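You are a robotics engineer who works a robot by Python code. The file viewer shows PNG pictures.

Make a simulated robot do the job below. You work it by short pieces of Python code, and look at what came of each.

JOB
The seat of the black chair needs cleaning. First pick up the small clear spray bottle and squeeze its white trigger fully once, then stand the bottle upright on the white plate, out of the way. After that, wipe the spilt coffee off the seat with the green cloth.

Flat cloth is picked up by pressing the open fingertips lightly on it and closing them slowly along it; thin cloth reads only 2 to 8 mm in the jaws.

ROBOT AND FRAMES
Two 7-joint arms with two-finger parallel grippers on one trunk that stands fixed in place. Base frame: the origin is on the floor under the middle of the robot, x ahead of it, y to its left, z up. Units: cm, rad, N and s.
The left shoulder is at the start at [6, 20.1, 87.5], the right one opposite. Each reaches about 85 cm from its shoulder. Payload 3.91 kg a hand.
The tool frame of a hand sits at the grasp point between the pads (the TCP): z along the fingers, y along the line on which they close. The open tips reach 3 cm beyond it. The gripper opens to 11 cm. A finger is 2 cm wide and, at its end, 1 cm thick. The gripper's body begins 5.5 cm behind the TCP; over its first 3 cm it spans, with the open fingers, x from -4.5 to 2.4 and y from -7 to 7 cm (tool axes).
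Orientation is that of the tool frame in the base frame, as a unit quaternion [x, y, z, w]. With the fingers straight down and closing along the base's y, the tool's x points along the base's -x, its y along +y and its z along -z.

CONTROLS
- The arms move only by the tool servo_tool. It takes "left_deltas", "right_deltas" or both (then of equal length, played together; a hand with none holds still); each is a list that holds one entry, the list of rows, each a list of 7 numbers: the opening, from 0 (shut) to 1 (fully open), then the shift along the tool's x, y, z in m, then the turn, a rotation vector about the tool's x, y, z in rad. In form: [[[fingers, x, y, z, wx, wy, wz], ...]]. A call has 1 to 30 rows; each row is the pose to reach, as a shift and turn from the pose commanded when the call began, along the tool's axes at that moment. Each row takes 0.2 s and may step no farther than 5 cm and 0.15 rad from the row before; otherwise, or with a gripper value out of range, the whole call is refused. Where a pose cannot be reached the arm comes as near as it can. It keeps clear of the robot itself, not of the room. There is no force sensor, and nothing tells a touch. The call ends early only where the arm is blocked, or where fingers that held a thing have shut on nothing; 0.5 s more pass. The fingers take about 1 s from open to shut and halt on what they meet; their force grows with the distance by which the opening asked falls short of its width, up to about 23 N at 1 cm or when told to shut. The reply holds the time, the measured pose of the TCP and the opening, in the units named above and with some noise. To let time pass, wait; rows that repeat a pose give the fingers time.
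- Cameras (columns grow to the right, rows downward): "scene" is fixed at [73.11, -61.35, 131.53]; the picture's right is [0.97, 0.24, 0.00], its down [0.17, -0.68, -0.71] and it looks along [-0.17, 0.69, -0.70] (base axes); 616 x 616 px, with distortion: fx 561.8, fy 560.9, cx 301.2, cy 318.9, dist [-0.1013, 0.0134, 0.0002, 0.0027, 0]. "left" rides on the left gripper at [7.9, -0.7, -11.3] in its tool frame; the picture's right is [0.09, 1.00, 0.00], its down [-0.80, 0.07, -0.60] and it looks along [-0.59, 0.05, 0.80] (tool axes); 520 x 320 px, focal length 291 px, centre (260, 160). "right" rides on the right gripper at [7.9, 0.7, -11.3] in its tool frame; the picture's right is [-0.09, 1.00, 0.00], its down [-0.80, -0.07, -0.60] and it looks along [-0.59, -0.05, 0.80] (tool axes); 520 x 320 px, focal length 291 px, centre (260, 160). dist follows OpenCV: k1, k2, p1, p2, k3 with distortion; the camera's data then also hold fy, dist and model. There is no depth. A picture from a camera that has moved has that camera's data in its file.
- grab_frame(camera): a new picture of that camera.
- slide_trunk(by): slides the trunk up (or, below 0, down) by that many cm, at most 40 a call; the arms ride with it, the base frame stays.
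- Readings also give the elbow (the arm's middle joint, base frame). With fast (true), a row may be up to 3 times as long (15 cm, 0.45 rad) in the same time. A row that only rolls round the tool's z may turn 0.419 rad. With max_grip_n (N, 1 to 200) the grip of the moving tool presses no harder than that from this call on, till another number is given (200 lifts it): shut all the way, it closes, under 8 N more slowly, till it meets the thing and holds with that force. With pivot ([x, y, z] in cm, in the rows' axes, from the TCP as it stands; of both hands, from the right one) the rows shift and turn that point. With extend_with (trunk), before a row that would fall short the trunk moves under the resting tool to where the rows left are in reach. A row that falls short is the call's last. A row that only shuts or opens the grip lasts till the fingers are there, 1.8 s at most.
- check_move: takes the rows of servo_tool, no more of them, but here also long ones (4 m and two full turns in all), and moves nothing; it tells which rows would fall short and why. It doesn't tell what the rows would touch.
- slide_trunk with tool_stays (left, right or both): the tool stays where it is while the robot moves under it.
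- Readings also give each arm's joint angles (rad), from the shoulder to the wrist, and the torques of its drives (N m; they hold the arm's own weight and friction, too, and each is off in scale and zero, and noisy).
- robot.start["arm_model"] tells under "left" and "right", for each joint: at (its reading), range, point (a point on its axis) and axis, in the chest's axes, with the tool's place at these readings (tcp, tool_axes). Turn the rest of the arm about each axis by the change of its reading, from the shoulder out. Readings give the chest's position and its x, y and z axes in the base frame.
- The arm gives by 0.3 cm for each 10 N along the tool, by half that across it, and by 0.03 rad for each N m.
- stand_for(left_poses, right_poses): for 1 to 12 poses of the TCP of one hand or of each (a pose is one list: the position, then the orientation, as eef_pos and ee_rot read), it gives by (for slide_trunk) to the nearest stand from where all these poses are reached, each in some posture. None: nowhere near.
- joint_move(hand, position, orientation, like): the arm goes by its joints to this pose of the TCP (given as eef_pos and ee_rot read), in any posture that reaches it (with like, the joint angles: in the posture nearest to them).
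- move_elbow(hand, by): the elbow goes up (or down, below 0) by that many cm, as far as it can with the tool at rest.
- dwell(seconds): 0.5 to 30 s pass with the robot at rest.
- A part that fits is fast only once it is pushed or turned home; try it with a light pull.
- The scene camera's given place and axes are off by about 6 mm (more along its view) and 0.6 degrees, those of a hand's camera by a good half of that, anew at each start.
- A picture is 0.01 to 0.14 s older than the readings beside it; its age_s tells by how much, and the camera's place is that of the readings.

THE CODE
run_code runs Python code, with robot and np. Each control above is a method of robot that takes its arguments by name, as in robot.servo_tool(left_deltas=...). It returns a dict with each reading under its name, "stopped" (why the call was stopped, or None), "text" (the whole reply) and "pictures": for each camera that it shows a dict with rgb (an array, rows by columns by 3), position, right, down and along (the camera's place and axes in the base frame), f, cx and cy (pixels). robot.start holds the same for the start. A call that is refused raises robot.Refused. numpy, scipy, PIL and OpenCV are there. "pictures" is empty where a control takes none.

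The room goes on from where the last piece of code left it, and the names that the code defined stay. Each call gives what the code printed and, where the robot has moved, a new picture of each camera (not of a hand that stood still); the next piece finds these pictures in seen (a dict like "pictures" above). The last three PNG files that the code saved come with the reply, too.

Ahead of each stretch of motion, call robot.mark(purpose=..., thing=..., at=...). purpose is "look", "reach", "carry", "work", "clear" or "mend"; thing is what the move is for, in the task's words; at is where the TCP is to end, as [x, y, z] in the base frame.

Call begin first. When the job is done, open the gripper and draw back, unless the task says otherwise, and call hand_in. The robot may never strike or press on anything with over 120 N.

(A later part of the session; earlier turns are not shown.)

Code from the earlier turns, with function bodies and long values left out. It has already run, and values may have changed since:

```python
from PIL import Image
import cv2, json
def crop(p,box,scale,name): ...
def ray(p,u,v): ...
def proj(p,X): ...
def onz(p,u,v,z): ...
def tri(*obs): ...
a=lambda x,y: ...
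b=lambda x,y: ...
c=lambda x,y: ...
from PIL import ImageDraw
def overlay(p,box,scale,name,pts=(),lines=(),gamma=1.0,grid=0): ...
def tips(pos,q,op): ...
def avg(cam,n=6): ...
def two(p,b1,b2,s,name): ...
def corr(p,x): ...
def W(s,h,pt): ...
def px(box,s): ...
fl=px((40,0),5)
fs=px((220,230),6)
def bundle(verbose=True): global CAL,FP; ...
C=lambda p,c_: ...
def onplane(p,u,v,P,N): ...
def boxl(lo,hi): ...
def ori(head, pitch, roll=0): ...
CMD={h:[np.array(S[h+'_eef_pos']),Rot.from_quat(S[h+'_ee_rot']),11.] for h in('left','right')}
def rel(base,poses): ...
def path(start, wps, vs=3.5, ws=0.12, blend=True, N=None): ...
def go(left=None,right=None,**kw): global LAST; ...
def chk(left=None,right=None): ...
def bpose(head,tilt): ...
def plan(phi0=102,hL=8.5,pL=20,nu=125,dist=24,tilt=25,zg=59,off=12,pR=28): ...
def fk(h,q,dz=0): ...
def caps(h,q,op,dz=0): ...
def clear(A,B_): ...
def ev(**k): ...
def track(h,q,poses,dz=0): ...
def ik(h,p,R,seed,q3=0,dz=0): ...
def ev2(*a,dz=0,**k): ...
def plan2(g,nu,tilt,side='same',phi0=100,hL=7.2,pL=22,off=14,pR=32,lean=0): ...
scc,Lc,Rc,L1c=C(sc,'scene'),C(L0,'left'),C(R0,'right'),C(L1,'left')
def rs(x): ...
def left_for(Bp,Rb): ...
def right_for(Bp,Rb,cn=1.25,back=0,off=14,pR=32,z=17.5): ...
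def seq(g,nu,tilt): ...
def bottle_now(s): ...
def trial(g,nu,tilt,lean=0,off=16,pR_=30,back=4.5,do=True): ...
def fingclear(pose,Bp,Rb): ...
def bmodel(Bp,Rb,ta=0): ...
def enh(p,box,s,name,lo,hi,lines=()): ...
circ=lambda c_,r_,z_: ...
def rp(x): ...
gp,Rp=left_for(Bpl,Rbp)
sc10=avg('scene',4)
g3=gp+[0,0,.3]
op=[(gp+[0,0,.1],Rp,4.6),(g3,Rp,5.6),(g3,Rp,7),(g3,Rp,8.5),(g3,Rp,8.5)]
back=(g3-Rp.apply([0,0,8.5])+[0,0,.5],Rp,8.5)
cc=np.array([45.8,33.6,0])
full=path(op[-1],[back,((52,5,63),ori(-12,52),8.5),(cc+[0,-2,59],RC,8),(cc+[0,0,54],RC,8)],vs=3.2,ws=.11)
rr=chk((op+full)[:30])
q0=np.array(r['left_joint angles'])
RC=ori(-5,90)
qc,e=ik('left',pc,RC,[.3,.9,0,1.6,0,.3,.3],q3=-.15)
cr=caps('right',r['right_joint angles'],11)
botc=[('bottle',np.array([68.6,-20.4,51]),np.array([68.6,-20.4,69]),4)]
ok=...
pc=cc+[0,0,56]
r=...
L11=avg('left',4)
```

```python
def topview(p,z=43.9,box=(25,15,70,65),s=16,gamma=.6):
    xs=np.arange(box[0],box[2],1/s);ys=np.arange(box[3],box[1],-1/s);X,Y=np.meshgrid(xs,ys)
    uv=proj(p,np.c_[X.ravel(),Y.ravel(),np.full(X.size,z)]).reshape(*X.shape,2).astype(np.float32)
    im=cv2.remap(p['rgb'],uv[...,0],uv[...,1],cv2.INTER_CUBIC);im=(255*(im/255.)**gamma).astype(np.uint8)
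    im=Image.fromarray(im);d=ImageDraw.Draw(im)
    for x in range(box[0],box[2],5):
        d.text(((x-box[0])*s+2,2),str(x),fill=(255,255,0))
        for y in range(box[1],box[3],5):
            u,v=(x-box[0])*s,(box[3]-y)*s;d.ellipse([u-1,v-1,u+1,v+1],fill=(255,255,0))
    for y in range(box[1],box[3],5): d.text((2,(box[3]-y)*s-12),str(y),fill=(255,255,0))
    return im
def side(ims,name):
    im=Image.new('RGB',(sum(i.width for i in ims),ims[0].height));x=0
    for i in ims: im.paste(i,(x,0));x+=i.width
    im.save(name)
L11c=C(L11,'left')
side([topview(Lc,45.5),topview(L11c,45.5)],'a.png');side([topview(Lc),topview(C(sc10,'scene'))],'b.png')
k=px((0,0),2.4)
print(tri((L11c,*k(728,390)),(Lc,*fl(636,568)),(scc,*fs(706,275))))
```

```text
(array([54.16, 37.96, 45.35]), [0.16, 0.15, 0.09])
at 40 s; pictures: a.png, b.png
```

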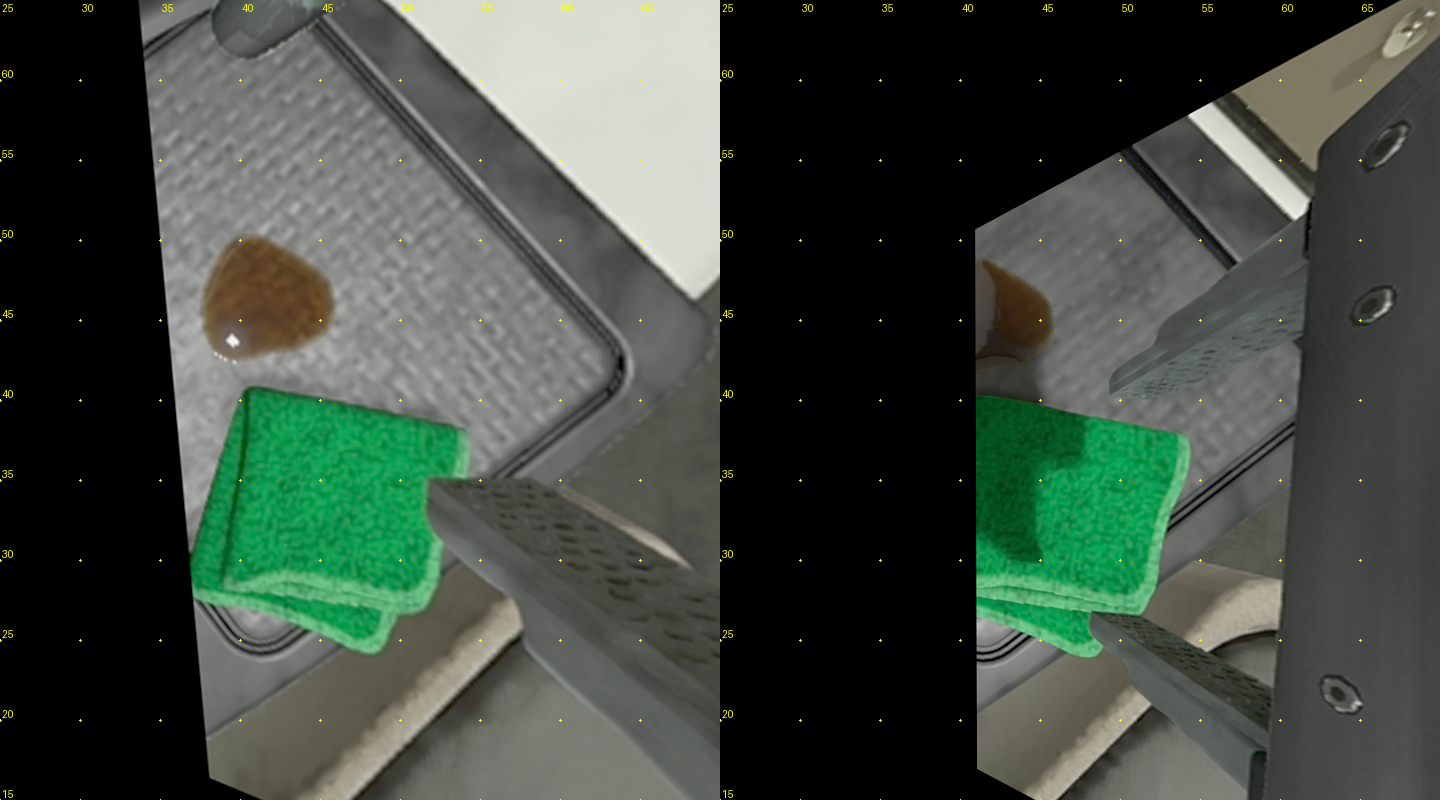

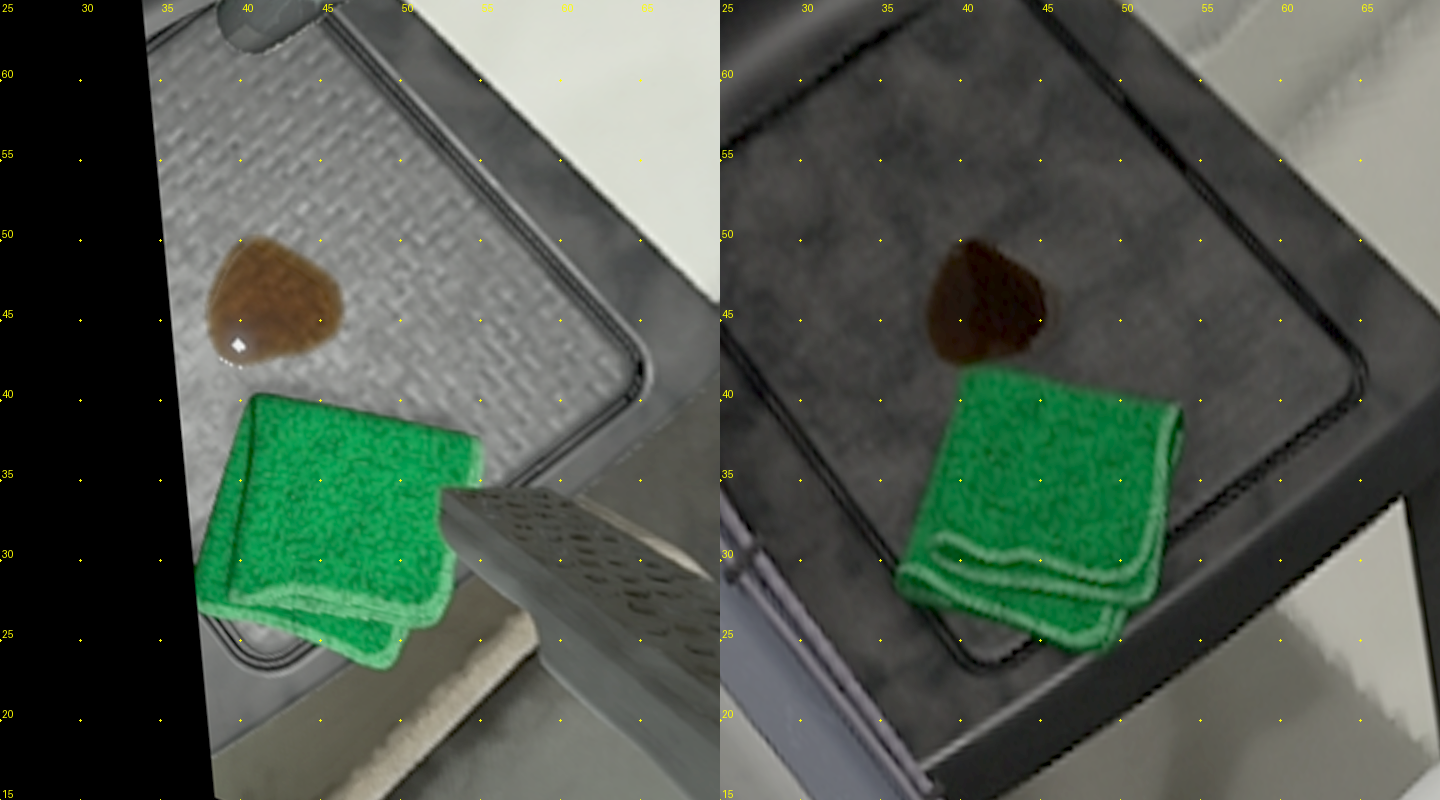

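```python
cc=np.array([45.5,33.9,0]);RC=ori(-8,90)
pL=path(tuple(CMD['left']),[(cc+[0,0,49],RC,7.2)],vs=2.2)[:-1]+[(cc+[0,0,z],RC,7.2) for z in(48.7,48.0,47.5,47.2)]
r=go(pL);S12=r
```

```text
left [45.54, 33.82, 47.7] err [ 0.04 -0.08  0.5 ] [-0.02 -0.23 -0.02] open 7.27 
  q [0.335, 1.129, -0.178, 1.574, -0.497, 0.339, -0.08] tq [-6.68, -10.32, 1.56, 0.3, 0.06, -0.75, -0.08] elbow [34.78, 34.48, 97.69]
t 41.9 chest [0.17, -0.18, 87.66]
at 42 s; pictures: scene, left
```

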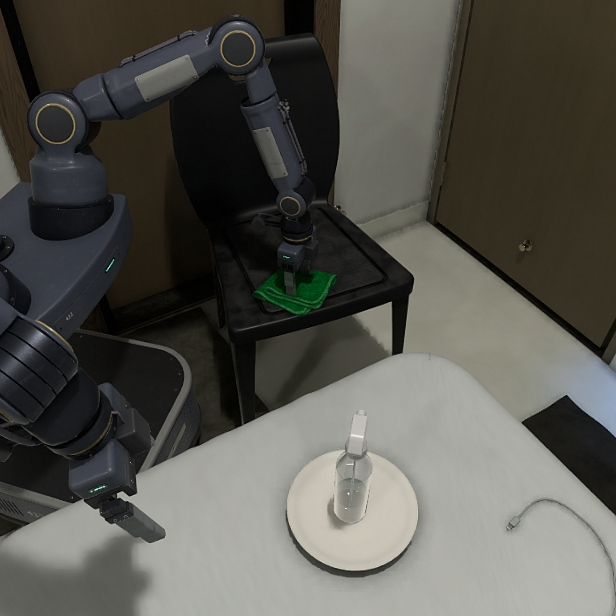

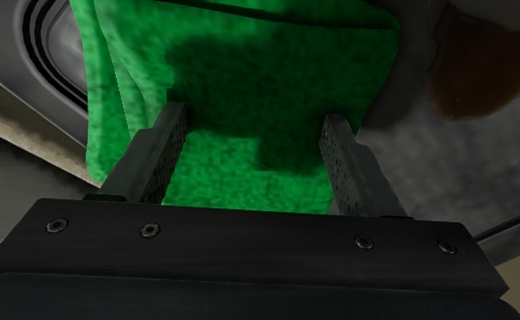

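```python
r=go([(cc+[0,0,47.3],RC,o_) for o_ in list(np.linspace(6.7,0,13))+[0]]);S13=r
overlay(seen['scene'] if False else robot.grab_frame(camera='scene')['pictures']['scene'],(230,200,370,330),7,'a.png',gamma=.6)
```

```text
left [45.68, 33.71, 47.97] err [ 0.18 -0.19  0.67] [ 0.24  0.1  -0.15] open 1.51 
  q [0.33, 1.129, -0.178, 1.569, -0.496, 0.349, -0.079] tq [-5.59, -10.9, 0.95, 0.56, 0.04, -0.18, -0.08] elbow [34.8, 34.5, 97.55]
t 45.5 chest [0.21, -0.18, 87.62]
at 46 s; pictures: scene, left, a.png
```

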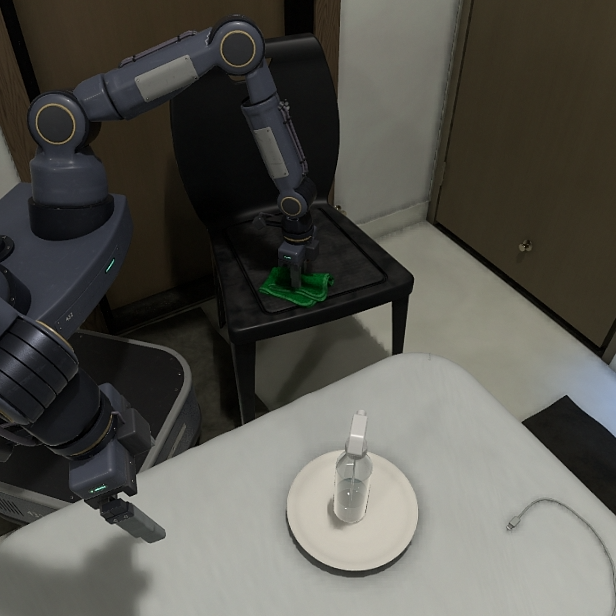

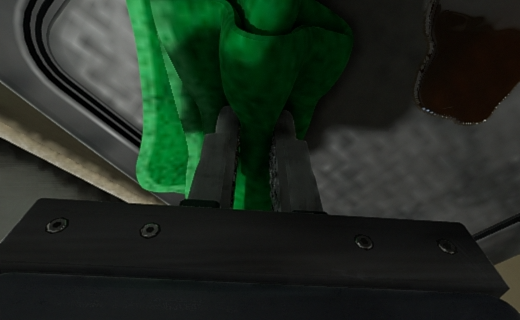

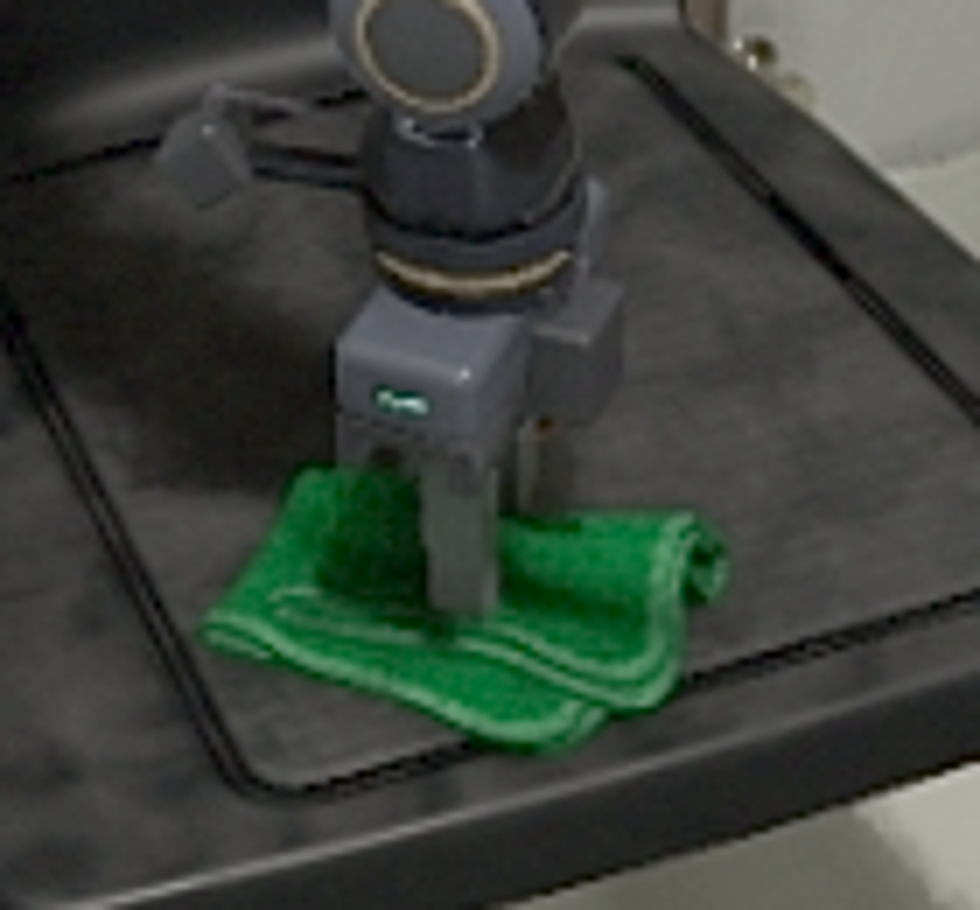

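```python
zw=47.55
pL=path(tuple(CMD['left']),[((43.8,36.5,zw+.25),RC,0),((42,40,zw),RC,0),((42,54,zw),RC,0)],vs=1.4)
rr=chk(pL)
robot.mark(purpose='work',thing='spilt coffee',at=[42,54,zw])
r=go(pL);S14=r
s_=avg('scene',3);overlay(s_,(220,170,380,330),6,'a.png',gamma=.6)
```

```text
every row is in reach
left [42.19, 53.73, 47.82] err [ 0.19 -0.27  0.27] [-0.34  0.14 -0.26] open 1.43 
  q [0.836, 1.1, 0.042, 1.241, -0.494, 0.6, -0.583] tq [-3.03, -15.02, -0.27, -2.16, -0.53, -0.57, -0.08] elbow [26.29, 46.67, 94.38]
t 49.4 chest [0.21, -0.15, 87.62]
at 49 s; pictures: scene, left, a.png
```

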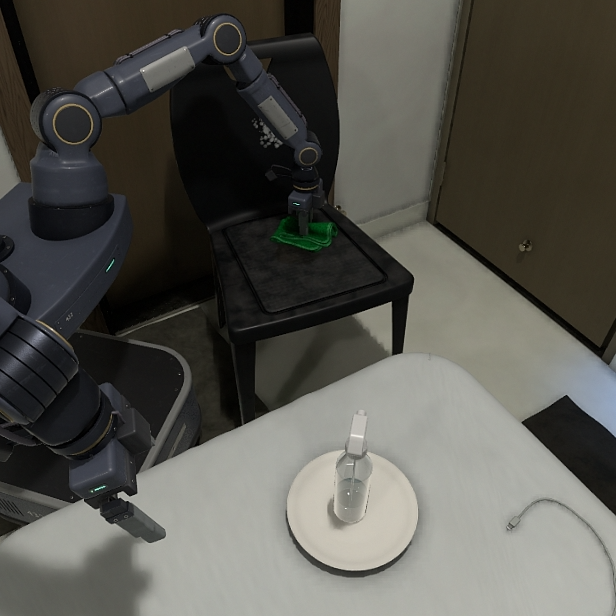

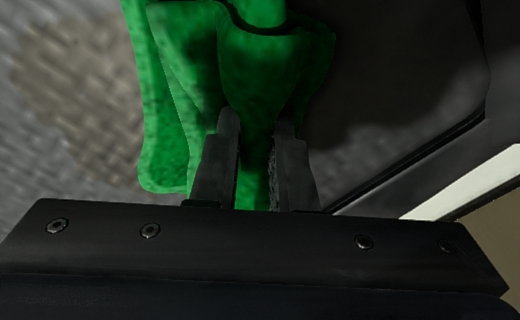

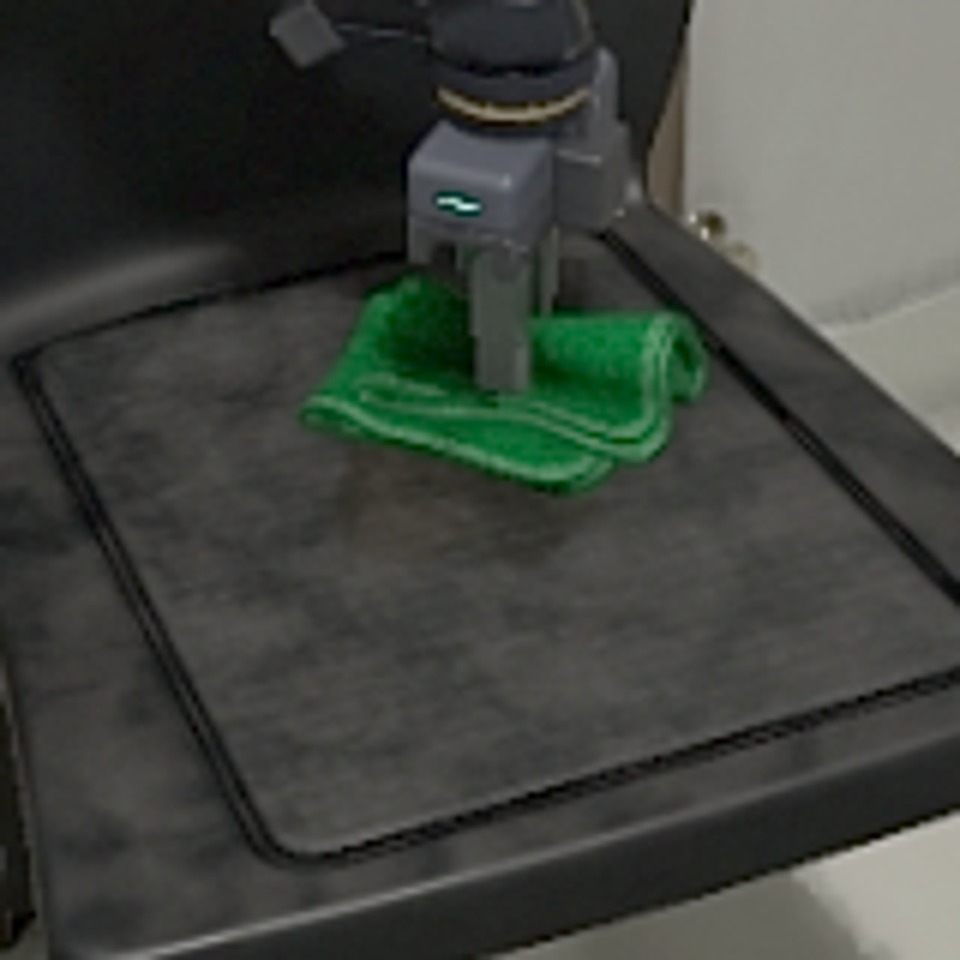

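```python
L14=seen['left']
zw=47.45
wp=[(39.5,52),(39.3,40.5),(44.3,40.5),(44.5,53),(41.8,53),(42,37.5)]
pL=path(tuple(CMD['left']),[((x,y,zw),RC,0) for x,y in wp],vs=1.85);print(len(pL))
robot.mark(purpose='work',thing='spilt coffee',at=[42,37.5,zw])
r=go(pL);S15=r
s15=avg('scene',6);L15=avg('left',6)
def brown(p):
    q=dict(p);f_=cv2.GaussianBlur(p['rgb'].astype(np.float32),(0,0),1.2)
    v=(f_[...,0]-f_[...,2])/(f_.mean(2)+8);q['rgb']=np.repeat(np.clip(100+v*600,0,255).astype(np.uint8)[...,None],3,2);return q
side([topview(C(L14,'left')),topview(C(L15,'left'))],'a.png')
side([topview(brown(C(s_,'scene')),gamma=1),topview(brown(C(L15,'left')),gamma=1)],'b.png')
```

```text
30
left [42.14, 37.8, 47.79] err [0.14 0.3  0.34] [ 0.57 -0.04 -0.15] open 1.43 
  q [0.424, 1.077, -0.197, 1.642, -0.515, 0.288, -0.161] tq [-7.18, -9.76, 2.9, 2.46, 0.36, -0.24, -0.08] elbow [33.02, 37.27, 98.48]
t 55.8 chest [0.29, -0.0, 87.47]
at 56 s; pictures: scene, left, a.png, b.png
```

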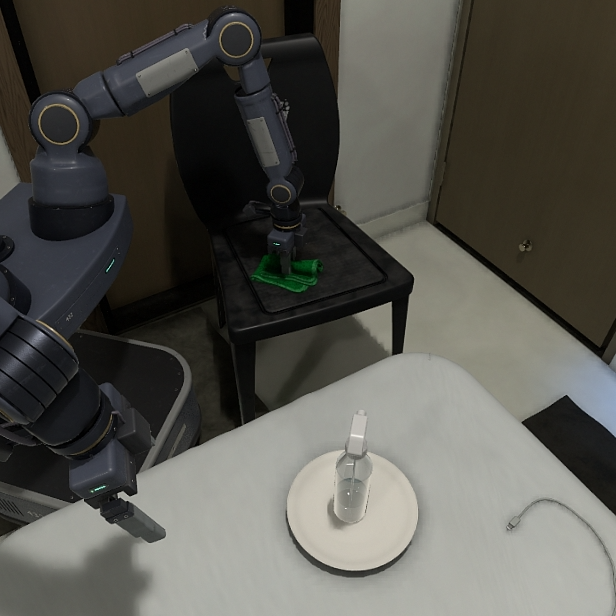

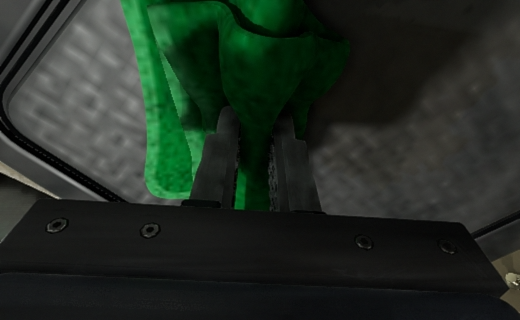

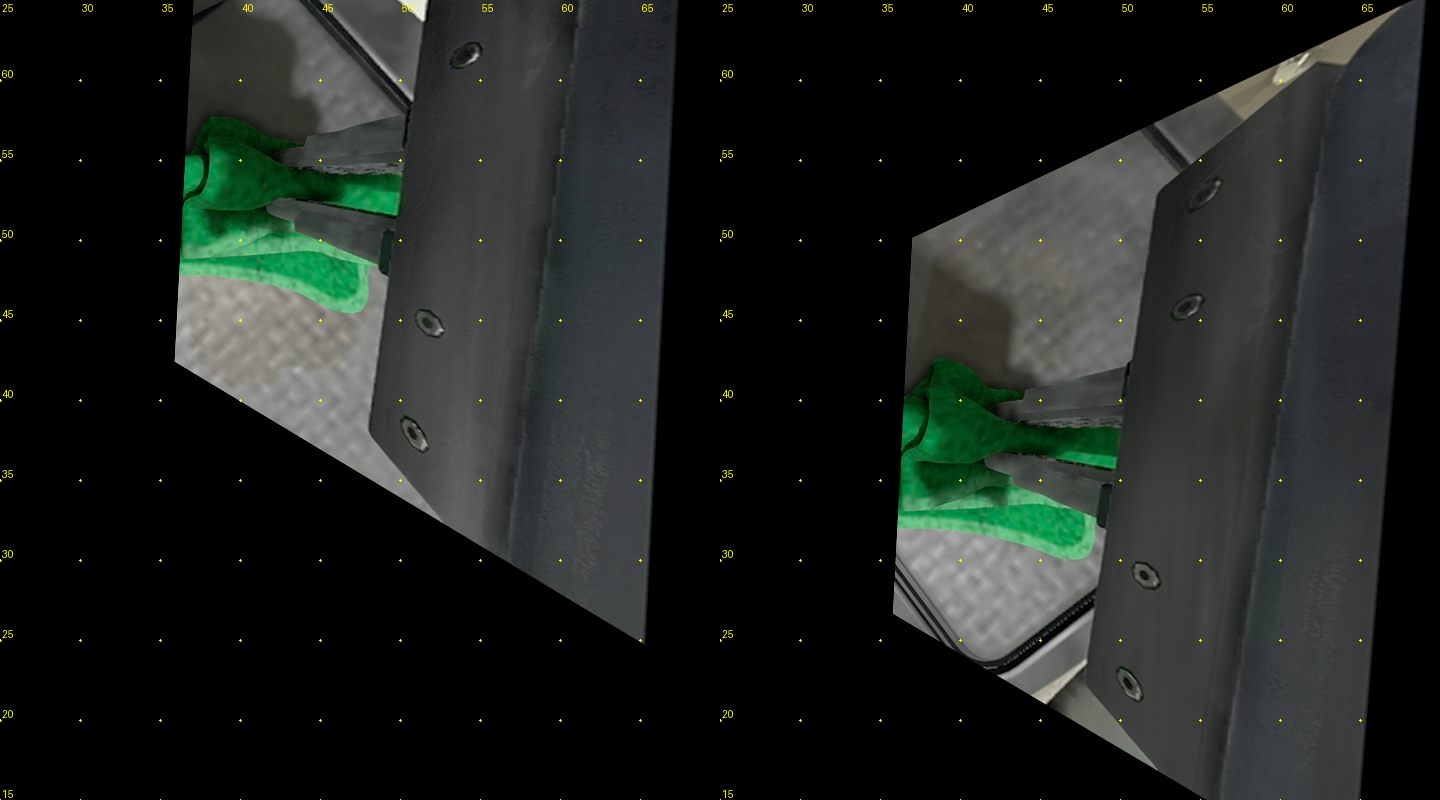

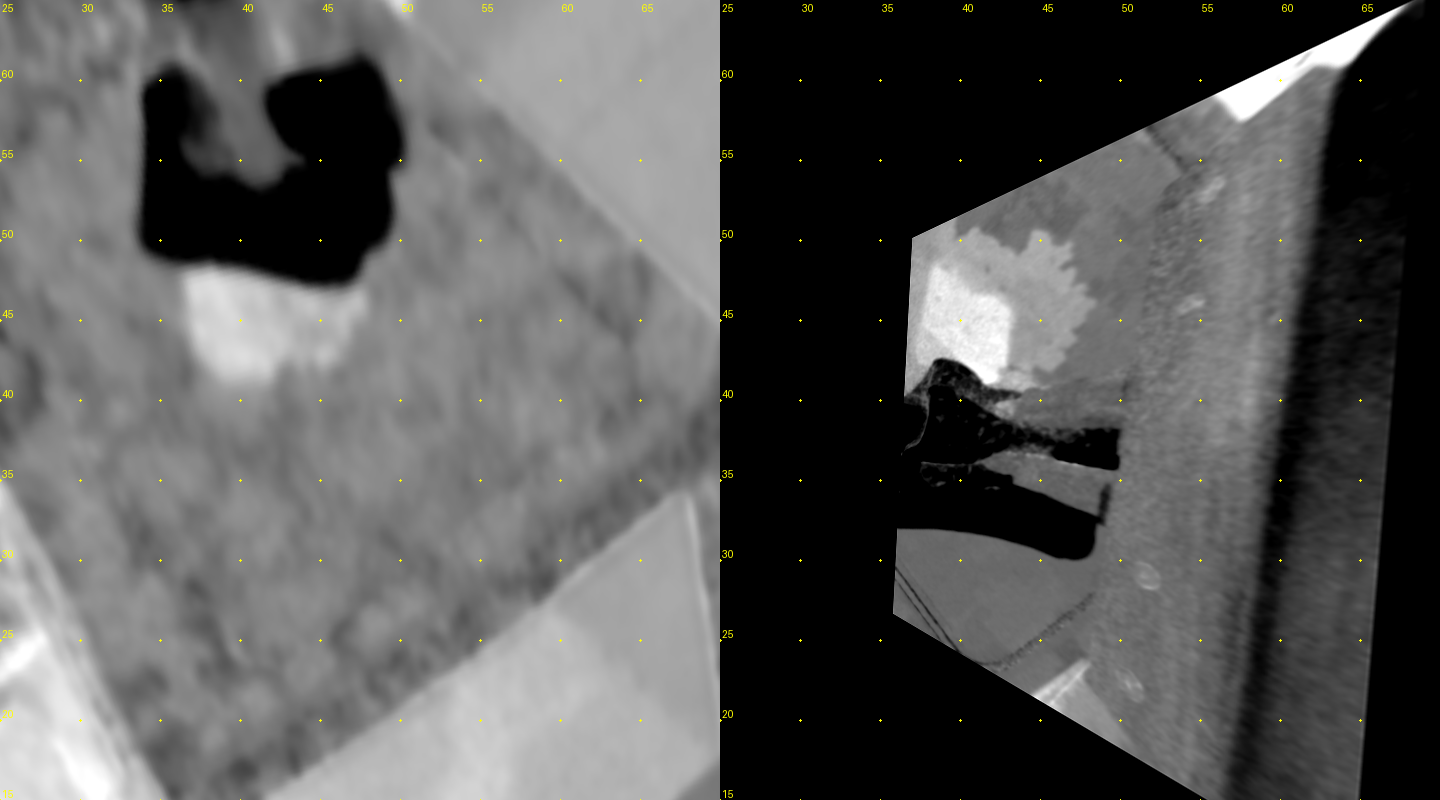

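```python
def samp(p,x,y,rad=.7):
    g_=np.linspace(-rad,rad,9);X,Y=np.meshgrid(x+g_,y+g_)
    uv=proj(p,np.c_[X.ravel(),Y.ravel(),np.full(X.size,43.9)]).astype(np.float32).reshape(9,9,2)
    c_=cv2.remap(p['rgb'],uv[...,0],uv[...,1],cv2.INTER_LINEAR).reshape(-1,3).mean(0);return c_,round((c_[0]-c_[2])/c_.mean(),3)
for nm,p in(('L0',Lc),('L14',C(L14,'left')),('L15',C(L15,'left'))):
    print(nm)
    for q in((41,44),(44,44),(45.5,43.5),(48.3,42),(44,48),(44,52)): print('  ',q,*samp(p,*q))
overlay(L15,(260,0,520,220),4,'a.png',gamma=.55);overlay(L14,(0,0,260,220),4,'b.png',gamma=.55)
```

```text
L0
   (41, 44) [54.58 37.53 26.32] 0.716
   (44, 44) [54.8  34.52 16.53] 1.085
   (45.5, 43.5) [99.86 94.42 84.48] 0.166
   (48.3, 42) [103.67 105.35 102.31] 0.013
   (44, 48) [53.4  34.88 16.93] 1.04
   (44, 52) [96.21 97.9  95.58] 0.007
L14
   (41, 44) [97.51 95.37 85.63] 0.128
   (44, 44) [91.44 89.67 80.58] 0.125
   (45.5, 43.5) [86.65 85.11 76.93] 0.117
   (48.3, 42) [63.59 64.96 62.46] 0.018
   (44, 48) [  7.14 119.1   42.81] -0.633
   (44, 52) [18.3  23.72 19.23] -0.046
L15
   (41, 44) [18.8  17.99 13.23] 0.334
   (44, 44) [51.74 51.14 46.32] 0.109
   (45.5, 43.5) [53.41 52.83 47.95] 0.106
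   (48.3, 42) [52.38 53.65 51.14] 0.024
   (44, 48) [54.65 53.68 48.06] 0.126
   (44, 52) [41.48 42.58 40.73] 0.018
at 56 s; pictures: a.png, b.png
```

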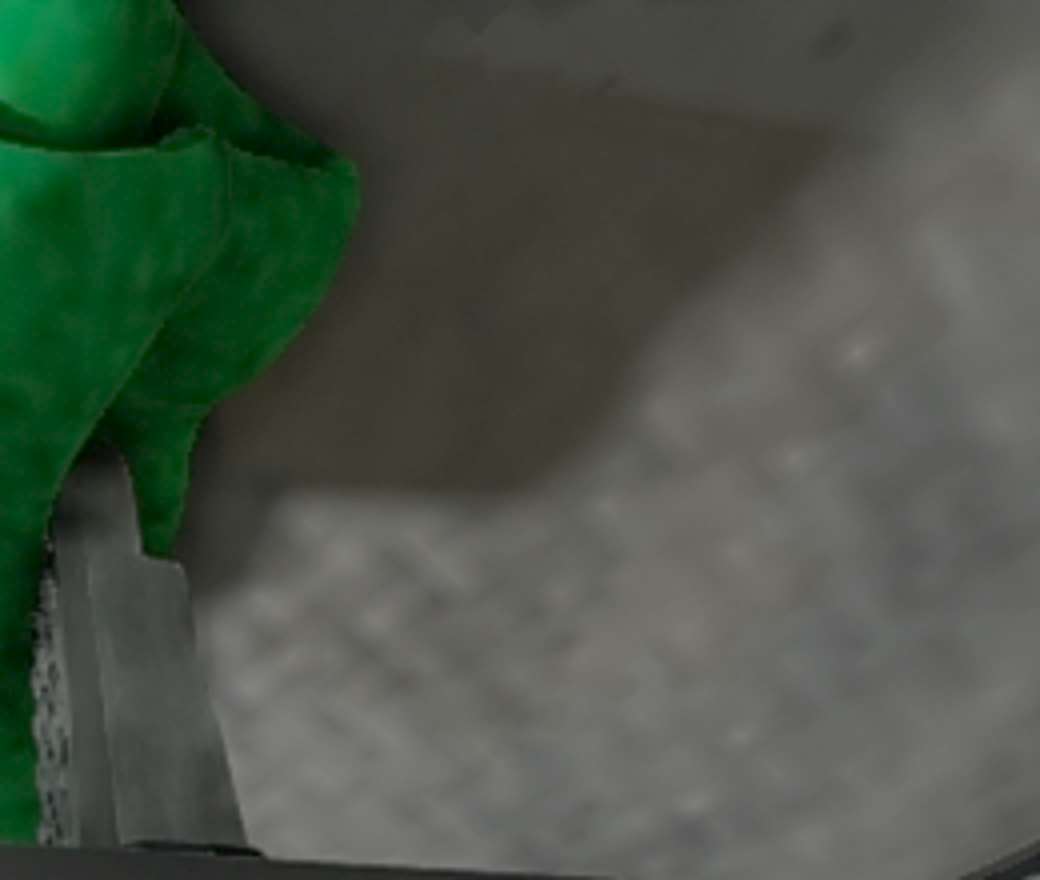

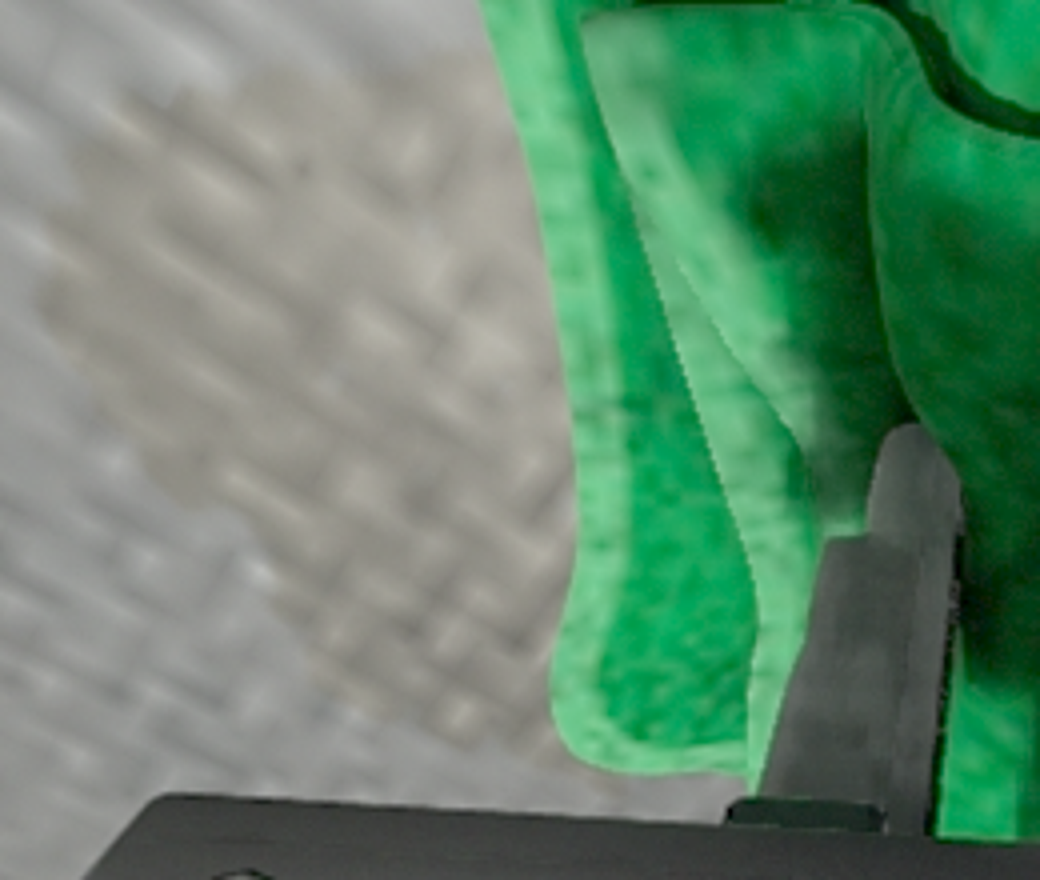

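```python
zw=47.25
wp=[(37.5,42.5),(47,42.5),(47,45),(37,45),(37,47.5),(47,47.5),(46.5,50),(38,50),(42,54)]
pL=path(tuple(CMD['left']),[((x,y,zw),RC,0) for x,y in wp],vs=1.5);print(len(pL))
robot.mark(purpose='work',thing='spilt coffee',at=[42,54,zw])
r=go(pL);S16=r
s16=avg('scene',6);L16=avg('left',6)
side([topview(brown(C(L14,'left')),gamma=1),topview(brown(C(L16,'left')),gamma=1)],'a.png')
side([topview(brown(C(s_,'scene')),gamma=1),topview(brown(C(s16,'scene')),gamma=1)],'b.png')
for nm,p in(('L14',C(L14,'left')),('L16',C(L16,'left')),('s14',C(s_,'scene')),('s16',C(s16,'scene'))):
    print(nm)
    for q in((38.5,44),(41,44),(44,44),(45.5,43.5),(46,39.5)): print('  ',q,*samp(p,*q))
```

```text
41
left [46.59, 48.58, 47.89] err [ 0.13 -0.52  0.64] [-0.33  0.25 -0.38] open 1.43 
  q [0.691, 1.141, 0.002, 1.222, -0.475, 0.613, -0.466] tq [-2.46, -14.28, -0.77, -2.3, -0.7, -1.02, -0.07] elbow [29.69, 43.58, 94.21]
left [42.09, 53.7, 47.81] err [ 0.09 -0.3   0.56] [-0.18  0.7  -0.15] open 1.43 
  q [0.841, 1.107, 0.052, 1.23, -0.51, 0.616, -0.574] tq [-5.71, -12.22, 1.04, -3.04, -0.2, -1.79, -0.07] elbow [26.07, 46.66, 94.25]
t 64.8 chest [0.03, -0.07, 87.44]
L14
   (38.5, 44) [105.77 103.35  92.62] 0.131
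   (41, 44) [97.51 95.37 85.63] 0.128
   (44, 44) [91.44 89.67 80.58] 0.125
   (45.5, 43.5) [86.65 85.11 76.93] 0.117
   (46, 39.5) [91.25 93.62 90.69] 0.006
L16
   (38.5, 44) [107.96 108.4  102.32] 0.053
   (41, 44) [100.1  100.21  94.6 ] 0.056
   (44, 44) [94.07 94.67 89.86] 0.045
   (45.5, 43.5) [88.83 89.36 84.7 ] 0.047
   (46, 39.5) [88.75 90.95 88.15] 0.007
s14
   (38.5, 44) [24.46 22.64 19.05] 0.245
   (41, 44) [27.85 25.98 22.06] 0.229
   (44, 44) [20.95 20.33 17.65] 0.168
   (45.5, 43.5) [19.52 18.89 16.02] 0.193
   (46, 39.5) [26.36 26.72 25.17] 0.045
s16
   (38.5, 44) [25.58 24.65 22.41] 0.131
   (41, 44) [30.06 29.16 26.47] 0.126
   (44, 44) [22.89 22.79 21.11] 0.08
   (45.5, 43.5) [21.46 21.42 19.83] 0.078
   (46, 39.5) [26.42 26.78 25.25] 0.045
at 65 s; pictures: scene, left, a.png, b.png
```

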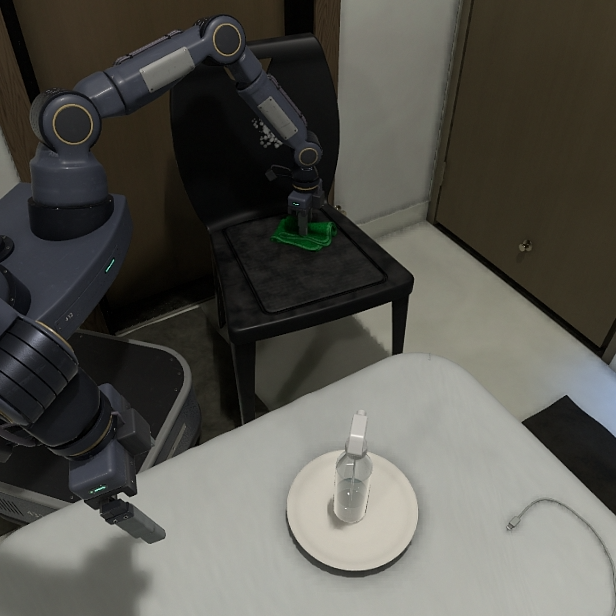

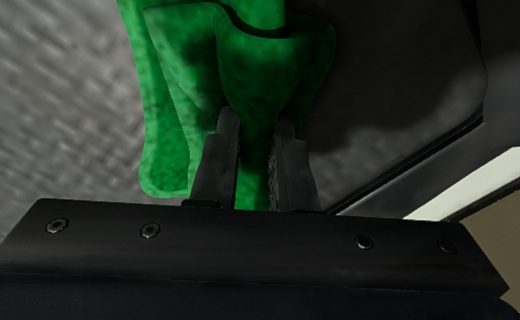

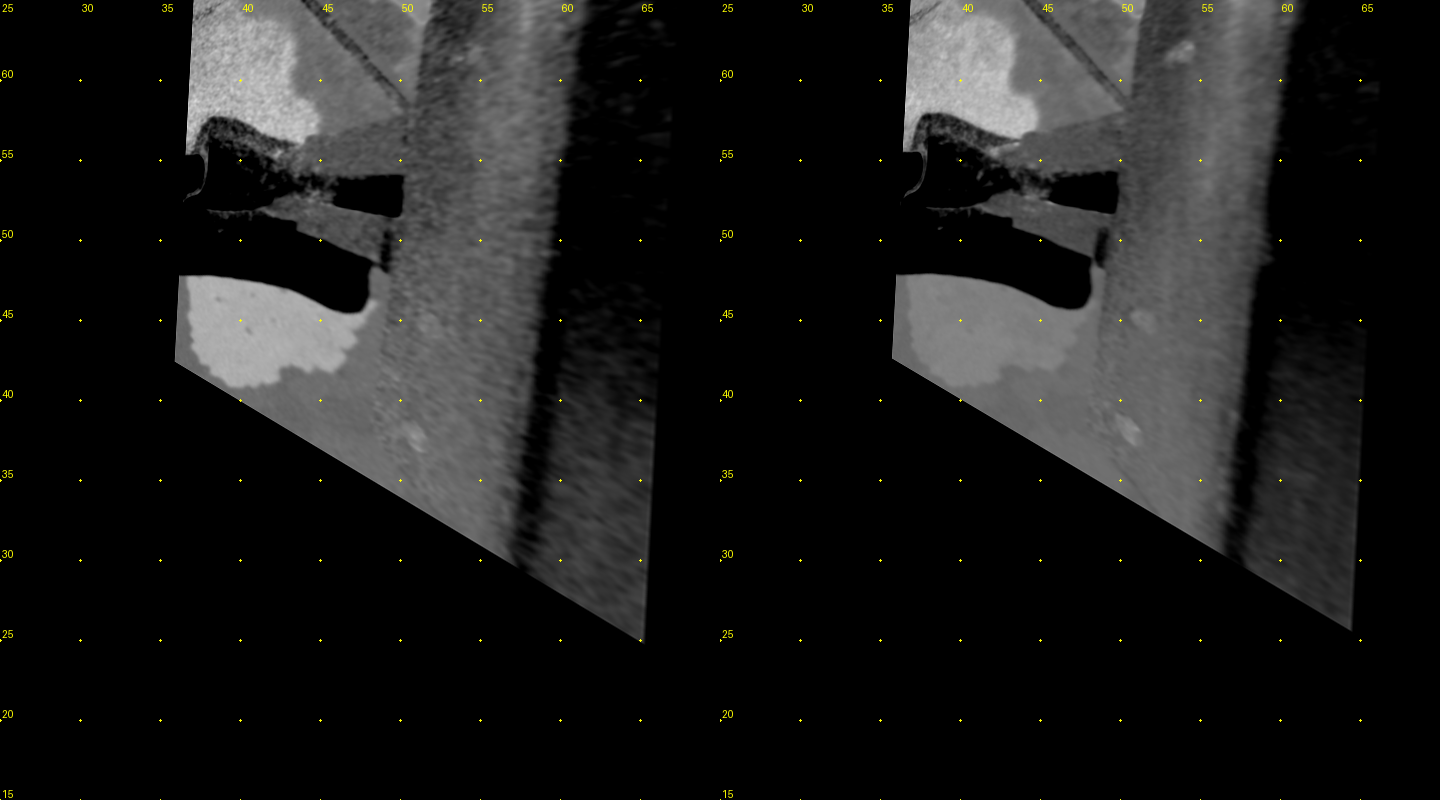

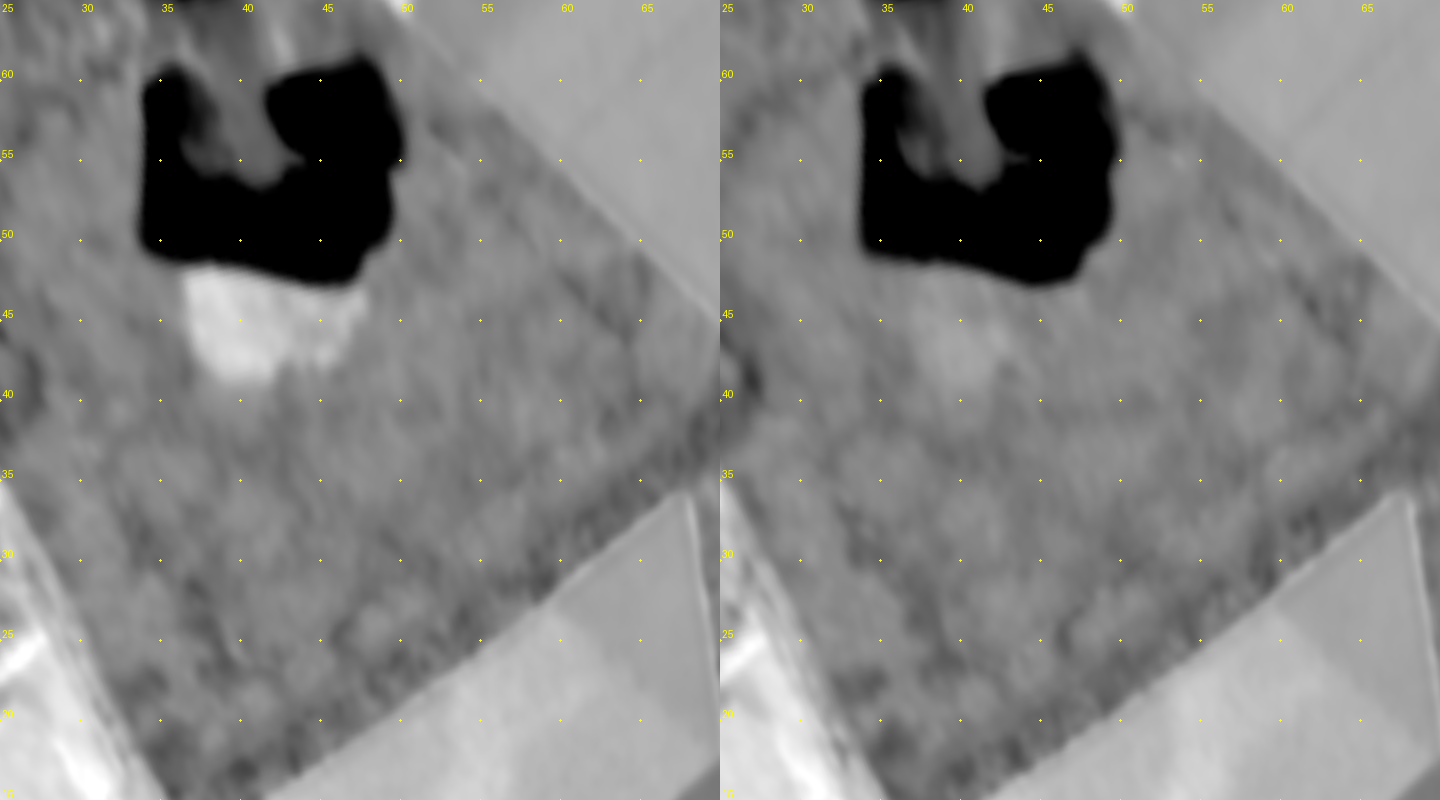

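```python
r=robot.dwell(seconds=3);print(r['time'])
L17=avg('left',6)
for nm,p in(('L16',C(L16,'left')),('L17',C(L17,'left'))):
    print(nm)
    for q in((38.5,44),(41,44),(44,44),(45.5,43.5),(46,39.5)): print('  ',q,*samp(p,*q))
```

```text
67.8
L16
   (38.5, 44) [107.96 108.4  102.32] 0.053
   (41, 44) [100.1  100.21  94.6 ] 0.056
   (44, 44) [94.07 94.67 89.86] 0.045
   (45.5, 43.5) [88.83 89.36 84.7 ] 0.047
   (46, 39.5) [88.75 90.95 88.15] 0.007
L17
   (38.5, 44) [109.04 109.89 104.69] 0.04
   (41, 44) [101.3  101.7   96.88] 0.044
   (44, 44) [94.99 95.89 91.86] 0.033
   (45.5, 43.5) [89.67 90.7  86.8 ] 0.032
   (46, 39.5) [88.98 91.22 88.36] 0.007
at 68 s; pictures: scene
```

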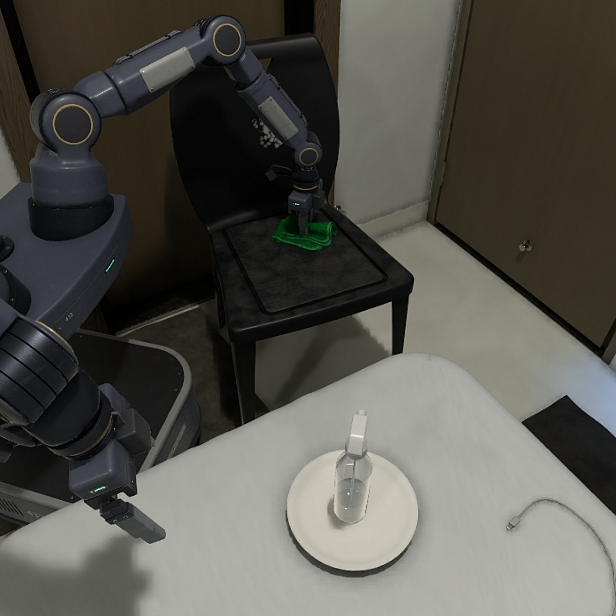

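```python
ce=np.array([45.2,34.2,0])
pL=path(tuple(CMD['left']),[((42,51,47.55),RC,0),((42,41,47.55),RC,0),(ce+[0,0,48.1],RC,0)],vs=1.9)
robot.mark(purpose='carry',thing='green cloth',at=[45.2,34.2,48.1])
r=go(pL)
op=[(ce+[0,0,z],RC,o_) for z,o_ in((48.1,2.2),(48.1,3.4),(48.2,4.6),(48.4,5.6),(48.8,6))]
end=(np.array([38,37,68.]),ori(10,90),8)
robot.mark(purpose='clear',thing='green cloth',at=[38,37,68])
r=go(op+path(op[-1],[(ce+[0,0,55],RC,6.5),end],vs=3))
sE=avg('scene',6);LE=avg('left',6);RE=avg('right',3)
overlay(sE,(160,30,430,340),3.5,'a.png',gamma=.6)
side([topview(C(sE,'scene')),topview(brown(C(sE,'scene')),gamma=1)],'b.png')
side([topview(C(LE,'left')),topview(brown(C(LE,'left')),gamma=1)],'c.png')
```

```text
left [45.14, 34.02, 48.19] err [-0.06 -0.18  0.09] [ 0.14  0.34 -0.15] open 1.42 
  q [0.332, 1.11, -0.18, 1.59, -0.496, 0.347, -0.084] tq [-6.71, -14.79, 1.43, -0.03, 0.09, -0.24, -0.1] elbow [34.66, 34.54, 98.19]
t 70.8 chest [0.05, -0.03, 87.37]
left [38.1, 36.93, 68.02] err [ 0.1  -0.07  0.02] [0.08 0.35 0.1 ] open 8.04 
  q [0.262, 0.468, -0.23, 1.965, -0.382, 0.597, 0.021] tq [-5.19, -10.8, 1.14, -1.77, -0.08, -0.21, -0.06] elbow [20.63, 34.1, 114.31]
t 75.9 chest [0.02, -0.02, 87.37]
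at 76 s; pictures: scene, left, a.png, b.png, c.png
```

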